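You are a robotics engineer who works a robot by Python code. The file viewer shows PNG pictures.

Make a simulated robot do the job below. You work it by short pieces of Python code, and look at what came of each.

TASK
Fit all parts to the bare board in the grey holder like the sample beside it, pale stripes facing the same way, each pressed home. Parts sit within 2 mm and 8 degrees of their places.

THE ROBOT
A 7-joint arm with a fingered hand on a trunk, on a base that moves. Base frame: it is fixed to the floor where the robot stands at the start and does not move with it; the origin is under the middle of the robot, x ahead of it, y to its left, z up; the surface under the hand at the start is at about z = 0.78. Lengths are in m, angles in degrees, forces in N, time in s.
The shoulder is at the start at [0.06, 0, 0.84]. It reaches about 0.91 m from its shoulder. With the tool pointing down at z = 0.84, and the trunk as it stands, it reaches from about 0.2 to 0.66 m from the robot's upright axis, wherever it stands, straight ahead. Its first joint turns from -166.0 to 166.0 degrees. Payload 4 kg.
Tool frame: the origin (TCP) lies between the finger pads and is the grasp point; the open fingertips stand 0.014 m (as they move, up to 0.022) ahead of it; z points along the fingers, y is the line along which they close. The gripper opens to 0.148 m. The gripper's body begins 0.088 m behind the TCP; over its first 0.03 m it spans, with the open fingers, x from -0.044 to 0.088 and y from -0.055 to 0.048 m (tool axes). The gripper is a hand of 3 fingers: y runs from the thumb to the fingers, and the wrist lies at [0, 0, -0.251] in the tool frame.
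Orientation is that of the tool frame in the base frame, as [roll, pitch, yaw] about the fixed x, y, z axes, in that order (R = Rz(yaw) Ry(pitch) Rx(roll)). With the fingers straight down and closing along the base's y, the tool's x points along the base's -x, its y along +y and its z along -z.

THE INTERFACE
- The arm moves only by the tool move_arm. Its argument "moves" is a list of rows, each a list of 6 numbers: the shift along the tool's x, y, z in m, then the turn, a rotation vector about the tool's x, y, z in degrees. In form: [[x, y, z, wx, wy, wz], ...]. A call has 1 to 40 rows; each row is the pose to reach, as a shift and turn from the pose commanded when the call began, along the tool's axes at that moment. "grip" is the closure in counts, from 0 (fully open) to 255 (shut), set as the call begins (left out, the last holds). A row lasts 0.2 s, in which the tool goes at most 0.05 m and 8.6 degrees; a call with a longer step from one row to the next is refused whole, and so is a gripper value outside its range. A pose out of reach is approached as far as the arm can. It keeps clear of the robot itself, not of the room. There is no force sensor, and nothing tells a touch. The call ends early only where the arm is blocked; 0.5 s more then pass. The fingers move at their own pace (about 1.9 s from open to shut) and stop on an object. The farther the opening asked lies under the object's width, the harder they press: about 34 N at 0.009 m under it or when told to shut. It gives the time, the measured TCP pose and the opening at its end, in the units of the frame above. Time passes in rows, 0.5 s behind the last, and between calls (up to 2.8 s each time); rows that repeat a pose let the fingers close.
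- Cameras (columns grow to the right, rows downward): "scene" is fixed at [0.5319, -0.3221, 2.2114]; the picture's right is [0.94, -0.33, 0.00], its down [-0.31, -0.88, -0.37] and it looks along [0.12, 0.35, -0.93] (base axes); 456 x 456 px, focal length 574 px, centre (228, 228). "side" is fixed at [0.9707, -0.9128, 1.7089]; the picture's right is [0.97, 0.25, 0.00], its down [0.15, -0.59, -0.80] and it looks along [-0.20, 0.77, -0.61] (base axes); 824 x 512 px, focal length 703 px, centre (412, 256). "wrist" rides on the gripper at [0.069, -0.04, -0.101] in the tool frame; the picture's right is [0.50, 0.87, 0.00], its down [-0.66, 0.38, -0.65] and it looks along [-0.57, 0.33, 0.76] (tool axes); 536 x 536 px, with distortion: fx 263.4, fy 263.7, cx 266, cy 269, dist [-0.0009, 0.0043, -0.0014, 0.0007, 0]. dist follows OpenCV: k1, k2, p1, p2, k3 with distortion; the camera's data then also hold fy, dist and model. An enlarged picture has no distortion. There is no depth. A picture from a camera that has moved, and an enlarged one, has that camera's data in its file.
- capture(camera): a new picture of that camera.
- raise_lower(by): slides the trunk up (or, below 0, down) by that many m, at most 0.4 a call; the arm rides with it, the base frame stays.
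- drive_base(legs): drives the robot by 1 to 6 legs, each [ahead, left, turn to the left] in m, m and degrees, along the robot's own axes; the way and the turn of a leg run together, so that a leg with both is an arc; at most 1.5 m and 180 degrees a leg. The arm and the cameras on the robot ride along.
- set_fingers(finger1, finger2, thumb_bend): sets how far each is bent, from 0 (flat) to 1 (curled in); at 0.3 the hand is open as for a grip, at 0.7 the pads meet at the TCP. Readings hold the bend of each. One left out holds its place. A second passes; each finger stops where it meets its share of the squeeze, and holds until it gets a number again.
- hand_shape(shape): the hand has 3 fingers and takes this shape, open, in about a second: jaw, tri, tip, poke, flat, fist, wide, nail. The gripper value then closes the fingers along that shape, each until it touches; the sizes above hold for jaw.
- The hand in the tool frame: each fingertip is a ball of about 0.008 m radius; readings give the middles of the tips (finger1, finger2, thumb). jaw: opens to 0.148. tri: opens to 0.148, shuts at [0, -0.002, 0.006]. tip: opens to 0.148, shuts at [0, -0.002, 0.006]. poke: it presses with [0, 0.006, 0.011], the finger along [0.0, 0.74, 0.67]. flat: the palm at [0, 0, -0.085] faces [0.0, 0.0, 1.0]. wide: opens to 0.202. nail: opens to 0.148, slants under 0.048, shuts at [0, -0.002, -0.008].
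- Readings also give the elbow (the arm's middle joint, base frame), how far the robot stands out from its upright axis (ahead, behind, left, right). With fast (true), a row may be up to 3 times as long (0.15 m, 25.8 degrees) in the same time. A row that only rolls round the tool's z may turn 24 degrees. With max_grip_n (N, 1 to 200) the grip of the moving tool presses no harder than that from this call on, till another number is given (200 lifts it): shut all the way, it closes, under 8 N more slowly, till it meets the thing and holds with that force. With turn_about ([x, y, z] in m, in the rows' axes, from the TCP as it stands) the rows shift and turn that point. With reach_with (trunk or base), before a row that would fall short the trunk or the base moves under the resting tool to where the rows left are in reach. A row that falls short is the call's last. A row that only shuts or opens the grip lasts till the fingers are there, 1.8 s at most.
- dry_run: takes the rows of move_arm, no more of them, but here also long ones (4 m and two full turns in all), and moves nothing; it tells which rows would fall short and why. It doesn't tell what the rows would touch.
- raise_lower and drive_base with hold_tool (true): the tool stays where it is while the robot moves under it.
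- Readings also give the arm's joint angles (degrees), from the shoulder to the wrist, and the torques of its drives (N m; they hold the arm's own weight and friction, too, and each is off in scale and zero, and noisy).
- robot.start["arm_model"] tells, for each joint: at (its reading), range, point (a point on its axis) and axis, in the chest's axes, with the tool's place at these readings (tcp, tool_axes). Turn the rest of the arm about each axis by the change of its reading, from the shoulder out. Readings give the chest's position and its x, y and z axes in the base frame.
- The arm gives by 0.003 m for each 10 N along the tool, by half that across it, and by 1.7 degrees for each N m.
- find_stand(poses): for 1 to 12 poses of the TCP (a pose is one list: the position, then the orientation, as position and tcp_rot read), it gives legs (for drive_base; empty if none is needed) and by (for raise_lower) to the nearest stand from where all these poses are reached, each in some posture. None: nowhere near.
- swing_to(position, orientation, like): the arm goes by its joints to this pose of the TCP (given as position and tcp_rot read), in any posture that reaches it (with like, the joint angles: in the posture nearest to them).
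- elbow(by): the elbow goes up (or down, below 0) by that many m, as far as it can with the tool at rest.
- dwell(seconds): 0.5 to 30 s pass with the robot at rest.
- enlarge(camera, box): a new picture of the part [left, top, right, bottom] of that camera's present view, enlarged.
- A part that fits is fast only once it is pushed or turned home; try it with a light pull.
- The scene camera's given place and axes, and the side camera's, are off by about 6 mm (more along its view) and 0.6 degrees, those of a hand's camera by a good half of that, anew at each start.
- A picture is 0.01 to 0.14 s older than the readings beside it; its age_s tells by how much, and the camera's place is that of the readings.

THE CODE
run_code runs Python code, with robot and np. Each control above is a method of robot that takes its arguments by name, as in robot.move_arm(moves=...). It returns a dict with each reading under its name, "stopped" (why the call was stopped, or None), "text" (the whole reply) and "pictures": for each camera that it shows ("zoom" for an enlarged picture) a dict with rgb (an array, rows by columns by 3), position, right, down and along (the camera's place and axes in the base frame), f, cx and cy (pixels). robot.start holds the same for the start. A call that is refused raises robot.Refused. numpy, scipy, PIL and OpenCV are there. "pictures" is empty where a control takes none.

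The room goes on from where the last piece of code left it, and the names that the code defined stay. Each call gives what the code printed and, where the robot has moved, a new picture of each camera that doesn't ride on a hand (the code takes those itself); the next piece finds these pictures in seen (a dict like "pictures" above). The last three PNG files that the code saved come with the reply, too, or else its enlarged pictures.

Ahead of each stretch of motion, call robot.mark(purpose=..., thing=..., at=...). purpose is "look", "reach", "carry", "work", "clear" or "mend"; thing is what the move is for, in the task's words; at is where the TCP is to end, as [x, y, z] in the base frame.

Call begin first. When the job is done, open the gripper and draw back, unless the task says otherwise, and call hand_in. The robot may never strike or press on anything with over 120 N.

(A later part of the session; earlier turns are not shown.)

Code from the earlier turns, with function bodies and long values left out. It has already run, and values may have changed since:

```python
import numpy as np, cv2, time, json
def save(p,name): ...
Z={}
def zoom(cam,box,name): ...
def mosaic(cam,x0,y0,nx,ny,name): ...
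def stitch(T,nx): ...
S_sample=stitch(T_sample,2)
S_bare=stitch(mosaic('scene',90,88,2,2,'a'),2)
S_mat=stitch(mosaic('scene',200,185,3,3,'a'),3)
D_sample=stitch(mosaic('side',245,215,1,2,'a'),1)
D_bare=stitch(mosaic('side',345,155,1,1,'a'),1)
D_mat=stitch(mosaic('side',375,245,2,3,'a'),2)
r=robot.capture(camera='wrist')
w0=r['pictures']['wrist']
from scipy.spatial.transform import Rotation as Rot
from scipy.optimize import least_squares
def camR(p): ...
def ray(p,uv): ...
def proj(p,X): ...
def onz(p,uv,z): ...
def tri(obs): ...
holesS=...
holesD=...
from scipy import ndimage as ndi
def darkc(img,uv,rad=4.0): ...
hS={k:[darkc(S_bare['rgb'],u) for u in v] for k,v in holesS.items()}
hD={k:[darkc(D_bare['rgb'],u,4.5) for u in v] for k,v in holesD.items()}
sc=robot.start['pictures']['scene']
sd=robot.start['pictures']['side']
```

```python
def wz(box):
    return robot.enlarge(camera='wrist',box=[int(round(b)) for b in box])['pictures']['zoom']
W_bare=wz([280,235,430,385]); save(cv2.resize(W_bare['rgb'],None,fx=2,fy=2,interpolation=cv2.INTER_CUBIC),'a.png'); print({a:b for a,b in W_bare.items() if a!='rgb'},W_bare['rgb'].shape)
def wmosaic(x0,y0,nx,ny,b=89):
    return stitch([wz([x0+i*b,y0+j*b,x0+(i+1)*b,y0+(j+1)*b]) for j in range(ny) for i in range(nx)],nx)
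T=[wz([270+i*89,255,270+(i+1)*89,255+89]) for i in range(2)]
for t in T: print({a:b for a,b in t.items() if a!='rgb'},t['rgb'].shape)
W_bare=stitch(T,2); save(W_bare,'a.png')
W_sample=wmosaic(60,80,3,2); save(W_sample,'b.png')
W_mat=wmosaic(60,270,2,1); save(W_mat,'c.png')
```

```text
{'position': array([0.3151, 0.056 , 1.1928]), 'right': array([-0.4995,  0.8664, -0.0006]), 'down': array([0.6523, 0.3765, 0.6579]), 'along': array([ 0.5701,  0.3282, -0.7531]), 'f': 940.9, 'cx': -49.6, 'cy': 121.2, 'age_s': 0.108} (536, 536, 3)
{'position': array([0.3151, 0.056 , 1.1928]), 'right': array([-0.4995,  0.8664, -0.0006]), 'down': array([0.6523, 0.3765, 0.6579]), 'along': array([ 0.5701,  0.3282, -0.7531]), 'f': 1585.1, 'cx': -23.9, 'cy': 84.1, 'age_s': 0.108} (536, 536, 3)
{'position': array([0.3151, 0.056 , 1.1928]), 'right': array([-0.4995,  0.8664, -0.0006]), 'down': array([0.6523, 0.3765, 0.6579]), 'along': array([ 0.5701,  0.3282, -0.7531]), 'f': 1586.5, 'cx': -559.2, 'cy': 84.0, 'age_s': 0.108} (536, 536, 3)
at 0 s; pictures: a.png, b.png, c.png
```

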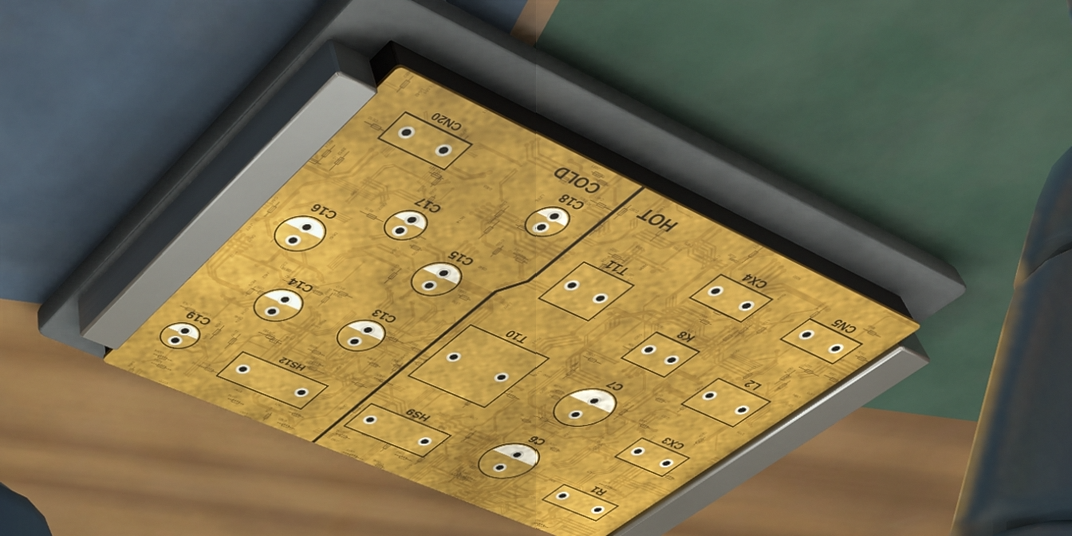

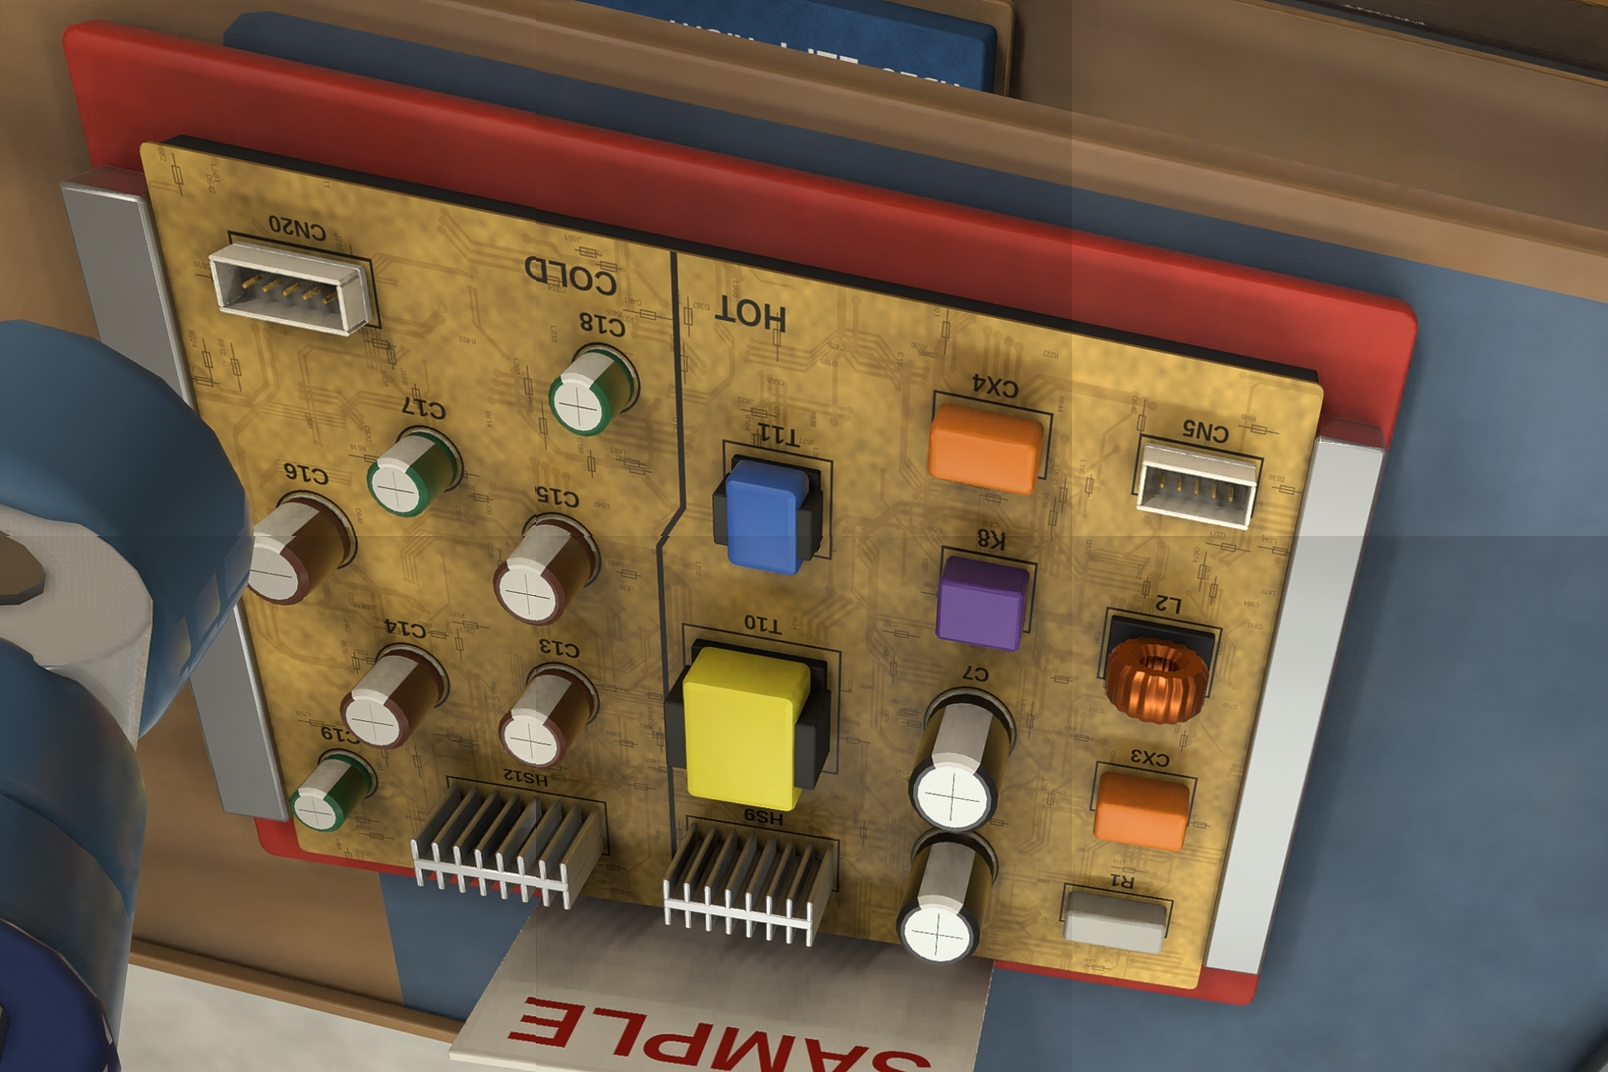

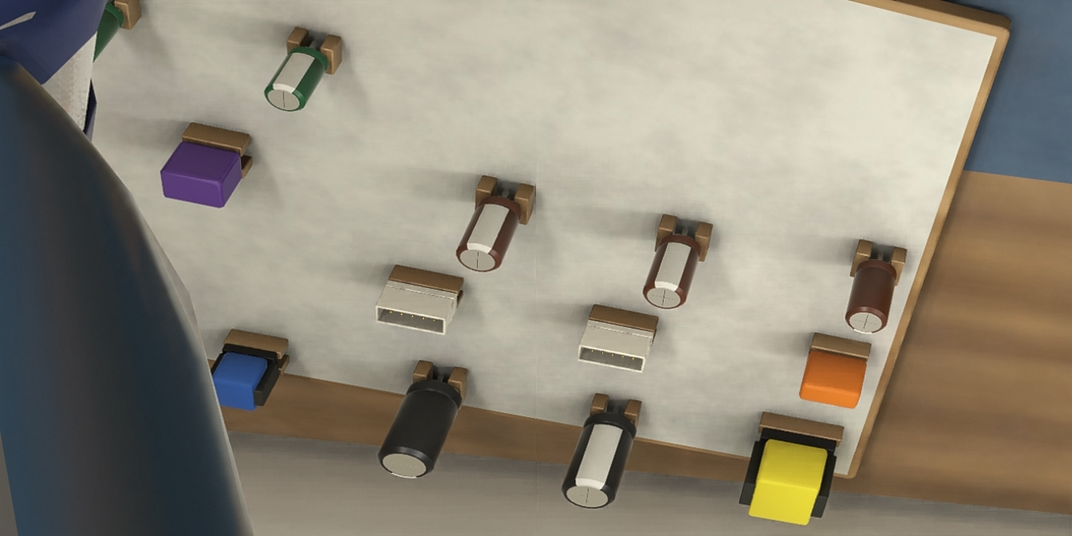

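```python
def stitch(T,nx):
    rows=[np.hstack([t['rgb'] for t in T[j:j+nx]]) for j in range(0,len(T),nx)]
    d=dict(T[0]); d['rgb']=np.vstack(rows); d['tiles']=[{k:t[k] for k in('f','cx','cy')} for t in T]; d['nx']=nx; d['ts']=T[0]['rgb'].shape[:2]; return d
W_bare=wmosaic(270,255,2,1);W_sample=wmosaic(60,80,3,2);W_mat=wmosaic(60,270,2,1)
def nrm(p,uv):
    if 'tiles' in p:
        h,w=p['ts'];i=int(np.clip(uv[0]//w,0,p['nx']-1));j=int(np.clip(uv[1]//h,0,len(p['tiles'])//p['nx']-1));t=p['tiles'][j*p['nx']+i]
        return np.array([(uv[0]-i*w-t['cx'])/t['f'],(uv[1]-j*h-t['cy'])/t['f']])
    return np.array([(uv[0]-p['cx'])/p['f'],(uv[1]-p['cy'])/p.get('fy',p['f'])])
holesW={'R1':[(597,510),(562,495)],'CX3':[(666,463),(637,451)],'L2':[(741,410),(709,396)],'CN5':[(836,348),(806,334)],
'CX4':[(746,305),(716,291)],'K8':[(672,359),(648,349)],'C7':[(576,414),(594,401)],'C6':[(499,467),(517,454)],
'HS9':[(424,441),(370,419)],'T10':[(501,377),(454,356)],'T11':[(600,298),(571,285)],'HS12':[(301,392),(243,369)],
'C13':[(354,341),(367,330)],'C14':[(272,311),(285,299)],'C15':[(429,285),(443,273)],'C16':[(292,240),(306,227)],
'C17':[(399,230),(411,219)],'C18':[(541,227),(554,216)],'C19':[(175,340),(186,330)],'CN20':[(443,150),(406,132)]}
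hW={k:[darkc(W_bare['rgb'],u,4.5) for u in v] for k,v in holesW.items()}
def crossc(img,uv,L=9,rng=2.5):
    g=img.astype(np.float32).mean(2); g=ndi.gaussian_filter(g,0.6)
    x0,y0=int(uv[0]),int(uv[1]);R=int(L+rng+6)
    sub=g[y0-R:y0+R+1,x0-R:x0+R+1]; sub=ndi.grey_closing(sub,size=(5,5))-sub
    co=ndi.spline_filter(sub)
    ts=np.linspace(-L,L,int(4*L)+1);an=np.radians(np.arange(0,180,3))
    best=None
    def sc(c):
        xs=c[0]-.5-(x0-R)+np.outer(np.cos(an),ts);ys=c[1]-.5-(y0-R)+np.outer(np.sin(an),ts)
        v=ndi.map_coordinates(co,[ys,xs],order=3,prefilter=False).mean(1)
        i=v.argmax();m=np.abs((np.degrees(an-an[i])+90)%180-90)>40
        j=np.where(m)[0][v[m].argmax()]
        return v[i]+v[j]*1.5,an[i],an[j]
    c=np.array(uv,float)+.5
    for st,rg in((0.5,rng),(0.1,0.4)):
        cand=[c+[a,b] for a in np.arange(-rg,rg+.01,st) for b in np.arange(-rg,rg+.01,st)]
        s=[sc(q)[0] for q in cand];c=cand[int(np.argmax(s))]
    return c
capS={'C6':(459,245),'C7':(377,303),'C13':(550,491),'C14':(610,559),'C15':(470,543),'C16':(568,645),'C17':(483,624),'C18':(369,585),'C19':(706,552)}
capD={'C6':(581,303),'C7':(455,307),'C13':(480,539),'C14':(484,619),'C15':(357,538),'C16':(368,664),'C17':(301,614),'C18':(225,529),'C19':(590,674)}
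capW={'C6':(938,934),'C7':(952,797),'C13':(531,739),'C14':(375,720),'C15':(528,594),'C17':(396,490),'C18':(578,407),'C19':(315,810)}
mS={'br1':(388,238),'br2':(497,367),'br3':(580,494),'br4':(815,828),'bk1':(779,242),'bk2':(874,376),'g1':(543,696),'g2':(627,828),'g3':(777,1047)}
mD={'br1':(602,168),'br2':(633,315),'br3':(633,456),'br4':(656,875),'bk1':(1062,342),'bk2':(1083,501),'g1':(432,610),'g2':(423,770),'g3':(424,1064)}
mW={'br1':(866,322),'br2':(664,297),'br3':(479,259),'bk1':(588,496),'g1':(284,99)}
OBS=[] # (cam, picture, point id, normalized uv, sigma px)
def add(cam,p,pid,uv,s): OBS.append((cam,p,pid,nrm(p,uv),s/p['f']))
for k in hS:
    for i in range(2):
        add('scene',S_bare,('h',k,i),hS[k][i],.3);add('side',D_bare,('h',k,i),hD[k][i],.3);add('wrist',W_bare,('h',k,i),hW[k][i],.3)
vis=[]
for cam,p,D,tag,L in(('scene',S_sample,capS,'s',8),('side',D_sample,capD,'s',7),('wrist',W_sample,capW,'s',14),('scene',S_mat,mS,'m',8),('side',D_mat,mD,'m',7),('wrist',W_mat,mW,'m',6)):
    row=[]
    for k,uv in D.items():
        c=crossc(p['rgb'],uv,L) if not(cam=='wrist' and tag=='m') else np.array(uv)+.5
        add(cam,p,(tag,k),c,.4 if not(cam=='wrist' and tag=='m') else 1.)
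        cr=cv2.resize(p['rgb'][uv[1]-20:uv[1]+20,uv[0]-20:uv[0]+20],None,fx=4,fy=4,interpolation=cv2.INTER_CUBIC)
        cv2.circle(cr,(int((c[0]-uv[0]+20)*4),int((c[1]-uv[1]+20)*4)),2,(255,0,0),-1);row.append(cr)
    while len(row)<9: row.append(row[0]*0)
    vis.append(np.hstack(row))
save(np.vstack(vis),'a.png')
p=zoom('scene',[62,228,138,304],'b');p2=zoom('scene',[62,260,138,336],'c')
```

```text
at 0 s; pictures: a.png, b.png, c.png
```

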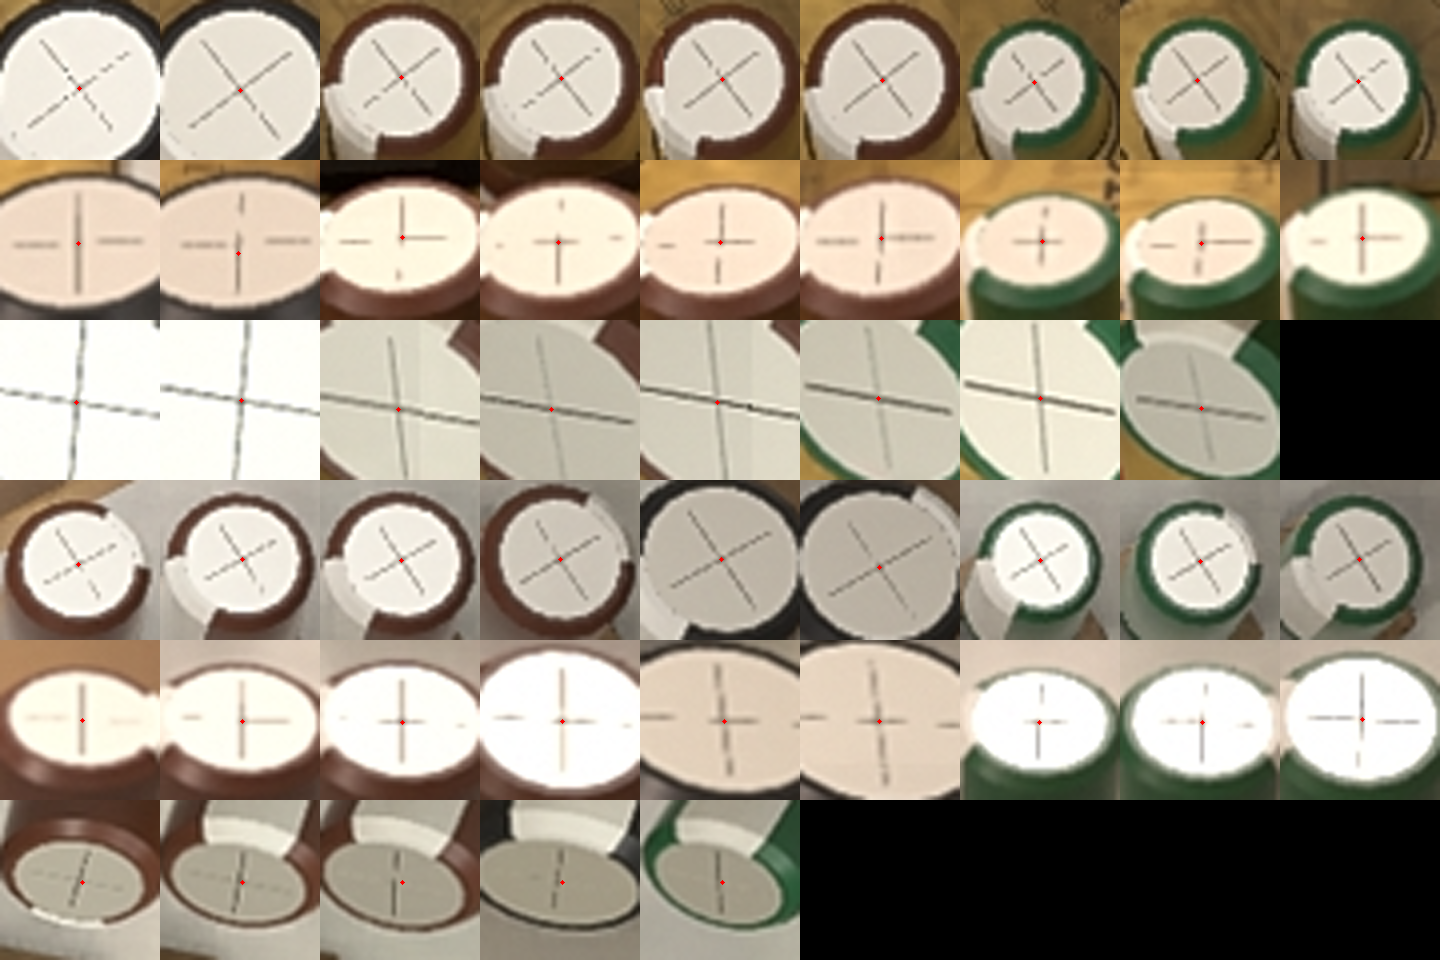

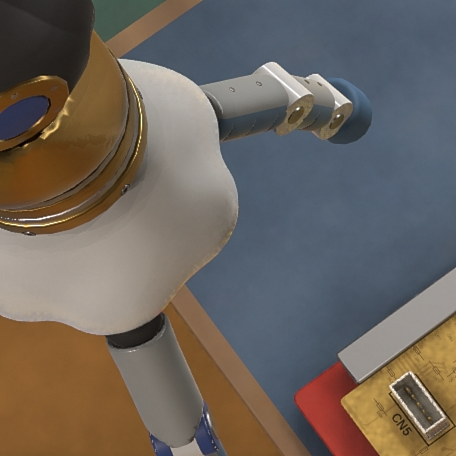

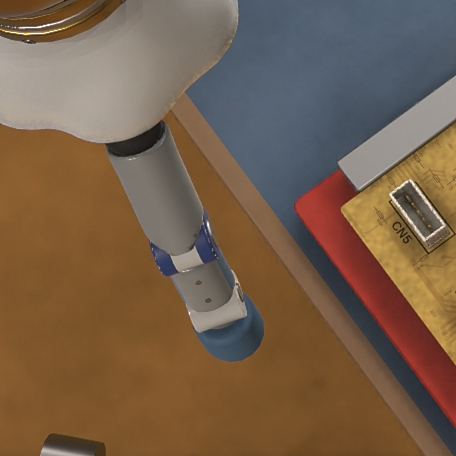

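```python
def rpyR(r): return Rot.from_euler('xyz',r,degrees=True).as_matrix()
st=robot.start
R0=rpyR(st['tcp_rot']);P0=np.array(st['position'])
print('cam in tool',R0.T@(w0['position']-P0),'\n',R0.T@camR(w0))
CORR={'scene':np.zeros(6),'side':np.zeros(6),'wrist':np.zeros(6)}
def cpose(cam,p,C=None,extra=None):
    c=(C or CORR)[cam]; R=camR(p) if '_R' not in p else p['_R']; p['_R']=R
    if extra is not None: c=c+extra
    return np.array(p['position'])+R@c[:3], R@Rot.from_rotvec(c[3:]).as_matrix()
def ray2(cam,p,uv):
    o,R=cpose(cam,p);d=R@np.r_[nrm(p,uv),1];return o,d/np.linalg.norm(d)
def onz2(cam,p,uv,z):
    o,d=ray2(cam,p,uv);return o+d*(z-o[2])/d[2]
def trirays(rs):
    A=np.zeros((3,3));b=np.zeros(3)
    for o,d in rs: M=np.eye(3)-np.outer(d,d);A+=M;b+=M@o
    X=np.linalg.solve(A,b);return X,np.array([np.linalg.norm(np.cross(X-o,d)) for o,d in rs])*1000
def tri2(*obs): return trirays([ray2(*o) for o in obs])
def proj2(cam,p,X):
    o,R=cpose(cam,p);c=(np.atleast_2d(X)-o)@R
    return np.c_[p['cx']+p['f']*c[:,0]/c[:,2],p['cy']+p.get('fy',p['f'])*c[:,1]/c[:,2]]
grp={'br':['br1','br2','br3','br4'],'bk':['bk1','bk2'],'g':['g1','g2','g3']}
def zgroup(pid):
    if pid[0]=='h': return 'board'
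    if pid[0]=='s': return 's'+{'C6':'bk','C7':'bk','C13':'br','C14':'br','C15':'br','C16':'br'}.get(pid[1],'g')
    if pid[0]=='m': return 'm'+pid[1][:-1]
    return str(pid)
def BA(OBS,verbose=True):
    pids=sorted({o[2] for o in OBS},key=str);pi={k:i for i,k in enumerate(pids)}
    zs=sorted({zgroup(k) for k in pids});zi=np.array([zs.index(zgroup(k)) for k in pids])
    pics=[];pk={}
    for o in OBS:
        key=(o[0],tuple(np.round(o[1]['position'],5)),tuple(np.round(o[1]['along'],5)))
        if key not in pk: pk[key]=len(pics);pics.append((o[0],o[1]))
    oi=np.array([pk[(o[0],tuple(np.round(o[1]['position'],5)),tuple(np.round(o[1]['along'],5)))] for o in OBS]);op=np.array([pi[o[2]] for o in OBS])
    uv=np.array([o[3] for o in OBS]);sg=np.array([o[4] for o in OBS])
    X0=[]
    for k in pids:
        rs=[]
        for o in OBS:
            if o[2]==k:
                c,R=cpose(o[0],o[1]);d=R@np.r_[o[3],1];rs.append((c,d/np.linalg.norm(d)))
        X0.append(trirays(rs)[0])
    X0=np.array(X0);cams=['scene','side','wrist'];wp=[i for i,p in enumerate(pics) if p[0]=='wrist']
    x0=np.r_[np.concatenate([CORR[c] for c in cams]),X0[:,:2].ravel(),[X0[zi==i,2].mean() for i in range(len(zs))],np.zeros(6*len(wp))]
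    n=len(pids)
    pr=np.r_[[.004,.004,.008]+[np.radians(.45)]*3]
    def un(x):
        C={c:x[6*i:6*i+6] for i,c in enumerate(cams)};X=np.c_[x[18:18+2*n].reshape(n,2),x[18+2*n:18+2*n+len(zs)][zi]];E=x[18+2*n+len(zs):].reshape(-1,6);return C,X,E
    def f(x):
        C,X,E=un(x);ps=[cpose(c,p,C,E[wp.index(i)] if c=='wrist' else None) for i,(c,p) in enumerate(pics)]
        O=np.array([p[0] for p in ps])[oi];Rs=np.array([p[1] for p in ps])[oi]
        c=np.einsum('ni,nij->nj',X[op]-O,Rs);r=(c[:,:2]/c[:,2:]-uv)/sg[:,None]
        return np.r_[r.ravel(),C['scene']/pr,C['side']/pr,C['wrist']/pr/.55,(E/np.r_[[PSIG[0]]*3+[np.radians(PSIG[1])]*3]).ravel()]
    s=least_squares(f,x0,x_scale=1e-3,loss='soft_l1',f_scale=2.)
    C,X,E=un(s.x);CORR.update(C)
    r=f(s.x)[:2*len(OBS)].reshape(-1,2)
    cov=np.linalg.inv(s.jac.T@s.jac);sd=np.sqrt(np.diag(cov))
    if verbose:
        for i,c in enumerate(cams): print(c,C[c][:3]*1000,np.degrees(C[c][3:]),'sd',sd[6*i:6*i+3]*1000)
        print('rms',[round(float(np.sqrt((r[oi==i]**2).mean())),2) for i in range(len(pics))])
        print({z:round(float(v),4) for z,v in zip(zs,s.x[18+2*n:])},'sd z',sd[18+2*n]*1000,'sd xy',sd[18:20]*1000)
        if len(wp)>1: print(np.c_[E[:,:3]*1000,np.degrees(E[:,3:])])
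    return {k:X[pi[k]] for k in pids}
PSIG=(.0003,.08)
PT=BA(OBS)
for k in hS:
    a,b=PT[('h',k,0)],PT[('h',k,1)];print(k,(a+b)/2,round(np.linalg.norm(a-b)*1000,2),round(np.degrees(np.arctan2(*(a-b)[1::-1])),2))
for k in mS: print(k,PT[('m',k)])
tips=np.array(st['fingertips'])@R0.T+P0
for nm,cam in(('b','scene'),('c','scene'),('hand_side','side')): print(nm,proj2(cam,Z[nm],tips))
print(proj2('wrist',w0,tips)*2)
```

```text
cam in tool [ 0.0688 -0.0397 -0.0991] 
 [[ 0.498  -0.6564 -0.5668]
 [ 0.8672  0.3765  0.3259]
 [-0.0005 -0.6538  0.7567]]
scene [ 0.4458 -2.4973 -0.8246] [0.1034 0.0621 0.1671] sd [2.4123 2.3652 5.2531]
side [-0.6991 -0.5532  0.7378] [-0.3742 -0.4822 -0.1755] sd [3.0939 2.5591 5.5004]
wrist [-0.5199 -0.5967  0.1803] [-0.2178  0.0459  0.1814] sd [2.0511 1.9837 3.168 ]
rms [0.22, 0.47, 0.3]
{'board': 0.8128, 'mbk': 0.833, 'mbr': 0.8228, 'mg': 0.8176, 'sbk': 0.8474, 'sbr': 0.8374, 'sg': 0.8323} sd z 3.4378159893962312 sd xy [3.1822 3.076 ]
R1 [0.6815 0.5561 0.8128] 19.99 89.37
CX3 [0.6435 0.5586 0.8128] 16.0 89.28
L2 [0.6034 0.557  0.8128] 17.99 89.27
CN5 [0.5595 0.5595 0.8128] 16.0 89.28
CX4 [0.5588 0.5116 0.8128] 16.0 89.3
K8 [0.5949 0.5131 0.8128] 12.01 89.16
C7 [0.6329 0.5117 0.8128] 10.03 -0.87
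C6 [0.6739 0.5103 0.8128] 9.98 -0.58
HS9 [0.6803 0.4582 0.8128] 27.97 89.27
T10 [0.6343 0.4587 0.8128] 23.99 89.33
T11 [0.5823 0.4633 0.8128] 13.99 89.3
HS12 [0.6795 0.3962 0.8128] 28.03 89.32
C13 [0.6416 0.4086 0.8128] 7.71 -0.95
C14 [0.6432 0.3716 0.8128] 7.68 -0.81
C15 [0.6036 0.4121 0.8128] 7.68 -0.74
C16 [0.6089 0.355  0.8128] 7.72 -0.66
C17 [0.5873 0.3843 0.8128] 6.28 -0.74
C18 [0.5618 0.4255 0.8128] 6.31 -0.36
C19 [0.6749 0.3502 0.8128] 6.27 -0.76
CN20 [0.553  0.3637 0.8128] 16.01 89.32
br1 [0.8115 0.1775 0.8228]
br2 [0.8348 0.1065 0.8228]
br3 [0.8467 0.0416 0.8228]
br4 [ 0.8831 -0.1229  0.8228]
bk1 [0.9686 0.116  0.833 ]
bk2 [0.9816 0.0451 0.833 ]
g1 [ 0.8002 -0.0335  0.8176]
g2 [ 0.8118 -0.0964  0.8176]
g3 [ 0.8348 -0.1982  0.8176]
b [[-57.7484 248.5907]
 [343.8992 114.7656]
 [236.082  513.7988]]
c [[-57.7484  56.5907]
 [343.8992 -77.2344]
 [236.082  321.7988]]
hand_side [[328.7788 323.9581]
 [530.8932 348.7344]
 [340.4362 431.6062]]
[[892.6155 334.2232]
 [533.749  690.4219]
 [172.8992 335.3709]]
at 0 s; pictures: none, as the robot has not moved
```

```python
h=lambda a:(a[0]/2,a[1]/2)
print('table far-left corner',tri2(('scene',sc,h((286,12))),('side',sd,h((997,213)))))
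print('table far-right corner',tri2(('scene',sc,h((893,655))),('side',sd,h((1296,985)))))
print('matNW',tri2(('scene',S_mat,(103,375)),('side',D_mat,(207,192))),'matSE',tri2(('scene',S_mat,(1280,937)),('side',D_mat,(1245,1385))),tri2(('scene',S_mat,(675,1315)),('side',D_mat,(68,1320))))
zt=0.782
for uv in [(570,228),(535,480),(495,740),(450,1020)]: print('front edge',onz2('side',sd,h(uv),zt))
for uv in [(0,300),(100,445),(300,730),(430,912)]: print('front edge sc',onz2('scene',sc,h(uv),zt))
for uv in [(1296,985),(880,1020)]: print('right end',onz2('side',sd,h(uv),zt))
for uv in [(893,655),(612,912)]: print('right end sc',onz2('scene',sc,h(uv),zt))
# shelf front top edge : intersect planes
def plane(cam,p,a,b):
    o,d1=ray2(cam,p,a);_,d2=ray2(cam,p,b);n=np.cross(d1,d2);return n/np.linalg.norm(n),o
a=zoom('scene',[228,60,456,288],'a');b=zoom('side',[450,0,824,232],'b')
print(robot.start['text'])
```

```text
table far-left corner (array([0.7245, 1.023 , 0.7807]), array([0.542, 0.542]))
table far-right corner (array([ 1.1529, -0.2203,  0.7779]), array([0.3895, 0.3895]))
matNW (array([0.6771, 0.1708, 0.7904]), array([0.2211, 0.2211])) matSE (array([ 1.0536, -0.2242,  0.791 ]), array([0.0807, 0.0807])) (array([ 0.7604, -0.2791,  0.7894]), array([0.7786, 0.7786]))
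front edge [0.1281 0.8162 0.782 ]
front edge [0.3351 0.2263 0.782 ]
front edge [ 0.4619 -0.1456  0.782 ]
front edge [ 0.5508 -0.4105  0.782 ]
front edge sc [0.194 0.658 0.782]
front edge sc [0.2773 0.3924 0.782 ]
front edge sc [ 0.4226 -0.0599  0.782 ]
front edge sc [ 0.5049 -0.3092  0.782 ]
right end [ 1.1524 -0.2231  0.782 ]
right end [ 0.8568 -0.3306  0.782 ]
right end sc [ 1.1507 -0.2207  0.782 ]
right end sc [ 0.7036 -0.3799  0.782 ]
clock: 0.0
position: [0.3843, 0.096, 1.0941]
tcp_rot: [179.9, 0.3, -179.9]
finger_gap: 0.1479
shape: jaw
bend: [0.3, 0.3, 0.3]
fingertips: [[0.0713, 0.0404, 0.0057], [-0.0712, 0.0408, 0.0058], [0.0007, -0.0826, 0.0062]]
joint angles: [-15.5, 4.1, 1.2, 60.5, -0.1, 115.2, -73.3]
joint torques: [-0.62, -6.81, 0.1, -3.66, -0.04, 0.03, 0.01]
elbow: [0.1161, 0.0182, 1.1738]
trunk travel left (down, up): [-0.275, 0.315]
robot x, y, heading: [0.0004, 0.0043, -0.3]
stands out: [0.467, 0.285, 0.337, 0.261]
chest position: [0.0003, -0.0, 0.8398]
chest axes: [[1.0, 0.0, 0.0], [0.0, 1.0, -0.0001], [0.0, 0.0001, 1.0]]
at 0 s; pictures: a.png, b.png
```

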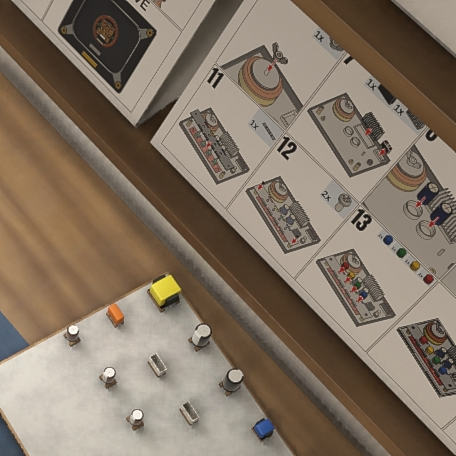

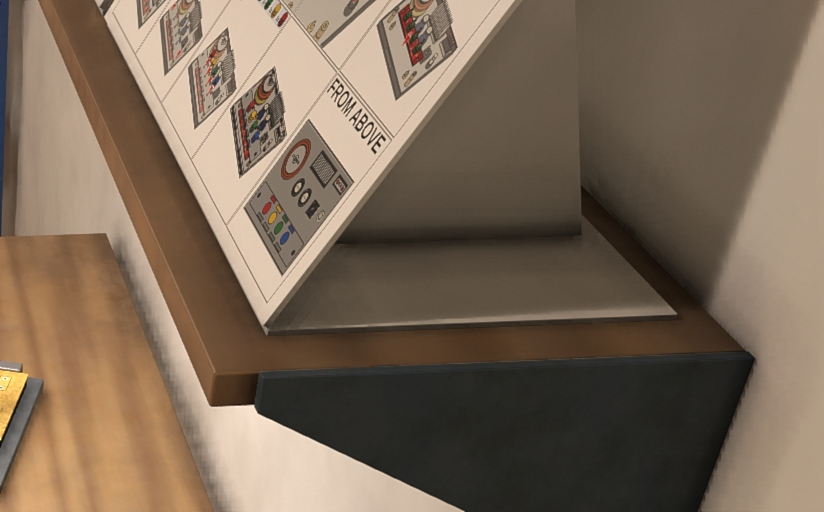

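```python
ang=np.radians(19.0);Tu=np.array([np.cos(ang),np.sin(ang),0]);Tv=np.array([-np.sin(ang),np.cos(ang),0])
def tab(X): X=np.array(X);return np.array([X@Tu,X@Tv,X[2]])
n1,o1=plane('scene',a,(0,20),(385,452));n2,o2=plane('side',b,(215,374),(42,0))
d=np.cross(n1,n2);d/=np.linalg.norm(d);print('dir',d,np.degrees(np.arctan2(d[0],-d[1])))
o,dd=ray2('side',b,(215,374));t=(o1-o)@n1/(dd@n1);X=o+t*dd;print('shelf corner',X,tab(X))
print('shelf back corner',tab(onz2('side',b,(752,353),X[2])))
for nm,X in [('front',[0.4226,-0.0599,.78]),('front',[0.1281,0.8162,.78]),('far',[1.1529,-0.2203,.78]),('far',[.7245,1.023,.78]),('matSE',[1.0536,-0.2242,.79]),('matNW',[0.6771,0.1708,.79])]+[(k,PT[('m',k)]) for k in mS]+[(k,PT[('h',k,0)]) for k in ['R1','CN5','CN20','C19']]: print(nm,tab(X))
zoom('side',[0,220,330,512],'a');zoom('scene',[0,280,176,456],'b');save(wz([0,0,536,200]),'c.png')
```

```text
dir [ 0.0215  0.8188 -0.5736] 178.4990785572565
shelf corner [0.8765 1.4231 0.3565] [1.2921 1.0602 0.3565]
shelf back corner [2.2343 1.0567 0.3565]
front [ 0.3801 -0.1942  0.78  ]
front [0.3868 0.73   0.78  ]
far [ 1.0184 -0.5836  0.78  ]
far [1.0181 0.7314 0.78  ]
matSE [ 0.9232 -0.555   0.79  ]
matNW [ 0.6958 -0.0589  0.79  ]
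br1 [ 0.8251 -0.0963  0.8228]
br2 [ 0.8241 -0.1711  0.8228]
br3 [ 0.8141 -0.2363  0.8228]
br4 [ 0.795  -0.4037  0.8228]
bk1 [ 0.9536 -0.2056  0.833 ]
bk2 [ 0.9428 -0.2769  0.833 ]
g1 [ 0.7457 -0.2922  0.8176]
g2 [ 0.7362 -0.3555  0.8176]
g3 [ 0.7247 -0.4592  0.8176]
R1 [0.8288 0.3134 0.8128]
CN5 [0.7138 0.3545 0.8128]
CN20 [0.6439 0.1714 0.8128]
C19 [0.7551 0.1103 0.8128]
at 0 s; pictures: a.png, b.png, c.png
```

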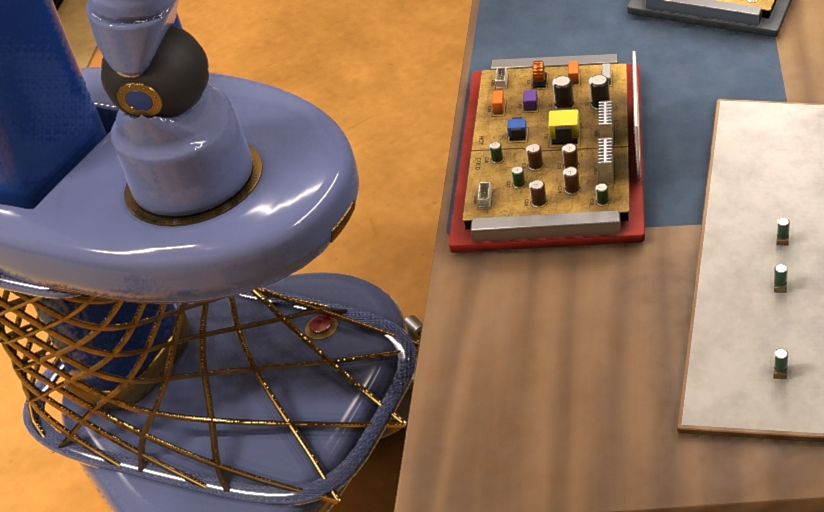

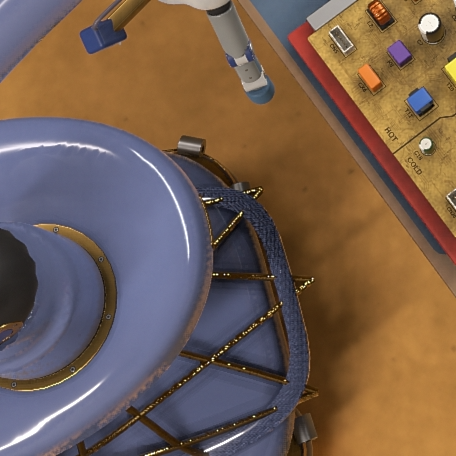

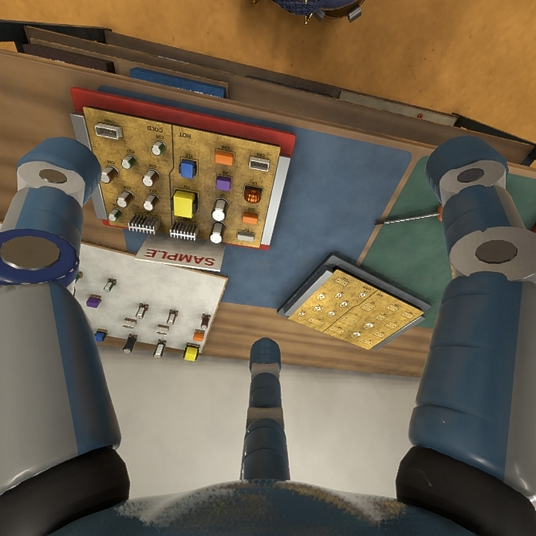

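```python
o,dd=ray2('side',b,(752,353))
for uw in(1.02,1.04,1.06):
    t=(uw-o@Tu)/(dd@Tu);X=o+t*dd;print(uw,tab(X),'front corner',tab(onz2('side',b,(215,374),X[2])))
print(tri2(('scene',a,(392,281)),('side',b,(288,22))))
def pose(x,y,z,yaw=180): return [x,y,z,180,0,yaw]
for nm,P in [('T10',[pose(0.957,0.186,0.825)]),('HS',[pose(1.03,-0.19,0.825)]),('bk2',[pose(0.9816,0.045,0.825)]),('br1',[pose(0.8115,0.1775,.82)]),('g3',[pose(.835,-.198,.82)]),('R1+br1',[pose(0.68,0.55,.83),pose(0.8115,0.1775,.82)]),('R1+T10',[pose(0.68,0.55,.83),pose(0.957,0.186,0.825)])]:
    try:
        r=robot.find_stand(poses=P);print(nm,r['text'])
    except Exception as e: print(nm,e)
save(wmosaic(0,0,3,1)['rgb'],'a.png');save(wmosaic(267,0,3,2)['rgb'],'b.png')
```

```text
1.02 [ 1.02   -0.6244  1.3738] front corner [ 0.7865 -0.6235  1.3738]
1.04 [ 1.04   -0.5967  1.357 ] front corner [ 0.7949 -0.5958  1.357 ]
1.06 [ 1.06   -0.569   1.3403] front corner [ 0.8032 -0.568   1.3403]
(array([ 0.9398, -0.0805,  1.4337]), array([11.7419, 11.7419]))
T10 legs: None
by: None
HS legs: [[0.825, -0.6, 0.0]]
by: 0.0
bk2 legs: None
by: None
br1 legs: [[0.15, 0.0, 0.0]]
by: 0.2
g3 legs: [[0.75, -0.675, 0.0]]
by: 0.0
R1+br1 legs: None
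by: None
R1+T10 legs: None
by: None
at 0 s; pictures: scene, side, a.png, b.png
```

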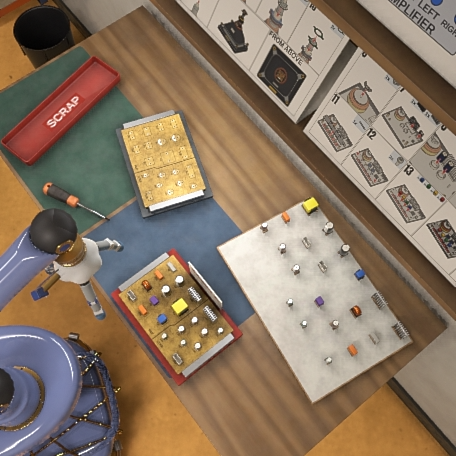

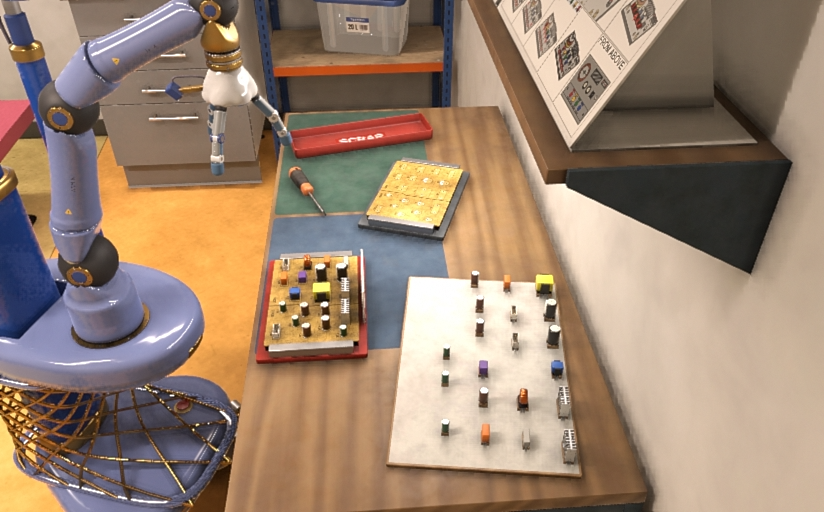

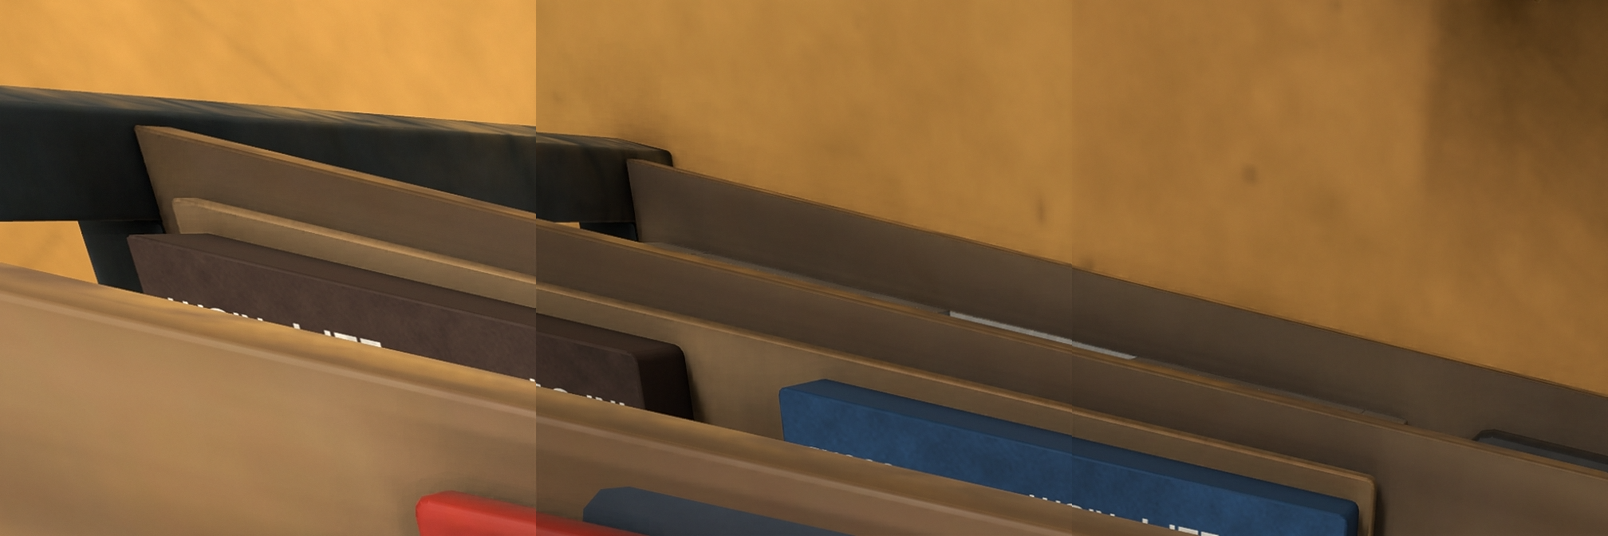

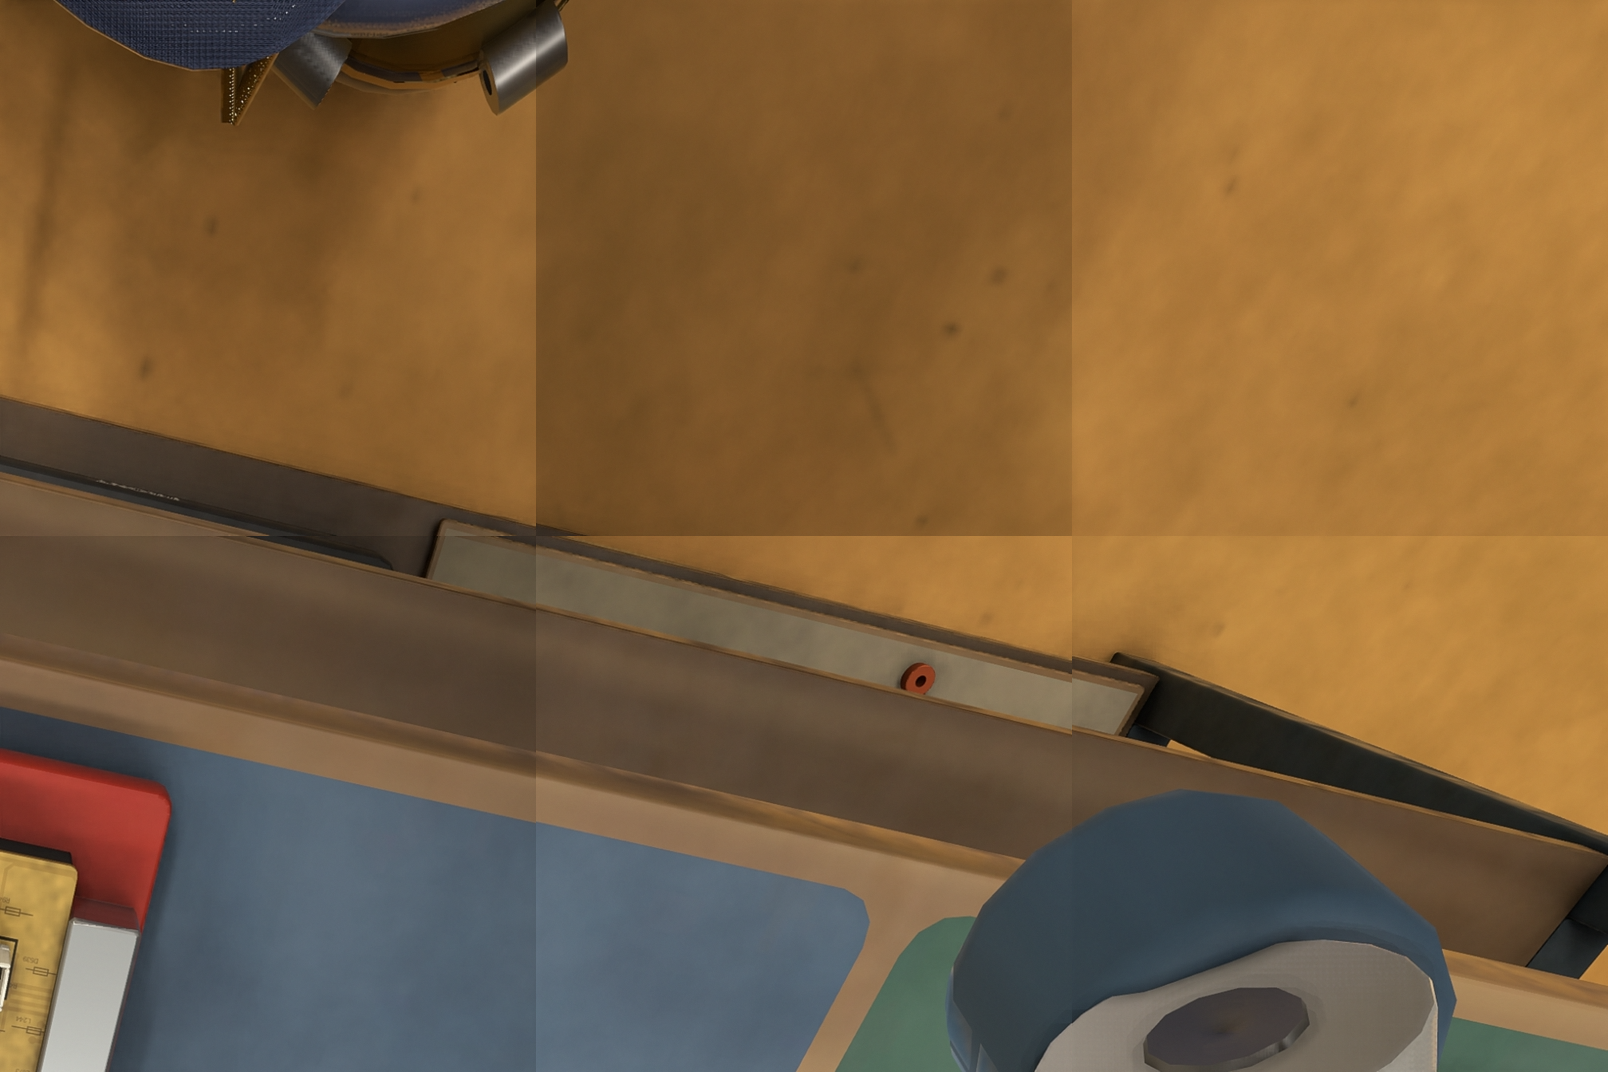

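```python
Wa=wmosaic(0,0,3,1);Wb=wmosaic(267,0,3,2)
for uv,z in [((670,152),0),((628,160),0.15),((628,160),0.2),((136,127),0.5),((136,127),0.55)]: print(z,tab(onz2('wrist',Wa,uv,z)))
for uv,z in [((1112,655),0),((1158,675),0.15),((1158,675),0.2),((1606,855),0.5),((1606,855),0.55)]: print(z,tab(onz2('wrist',Wb,uv,z)))
Bs=stitch(mosaic('scene',0,304,2,2,'a'),2);save(Bs,'a.png')
Bd=zoom('side',[0,230,274,400],'b');Bd2=zoom('side',[0,340,274,510],'c')
```

```text
0 [ 0.3877 -0.5573  0.    ]
0.15 [ 0.3855 -0.514   0.15  ]
0.2 [ 0.3822 -0.4917  0.2   ]
0.5 [ 0.3846 -0.5085  0.5   ]
0.55 [ 0.3796 -0.4754  0.55  ]
0 [0.3911 0.7068 0.    ]
0.15 [0.3856 0.644  0.15  ]
0.2 [0.3823 0.6107 0.2   ]
0.5 [0.3852 0.6334 0.5   ]
0.55 [0.3802 0.584  0.55  ]
at 0 s; pictures: a.png, b.png, c.png
```

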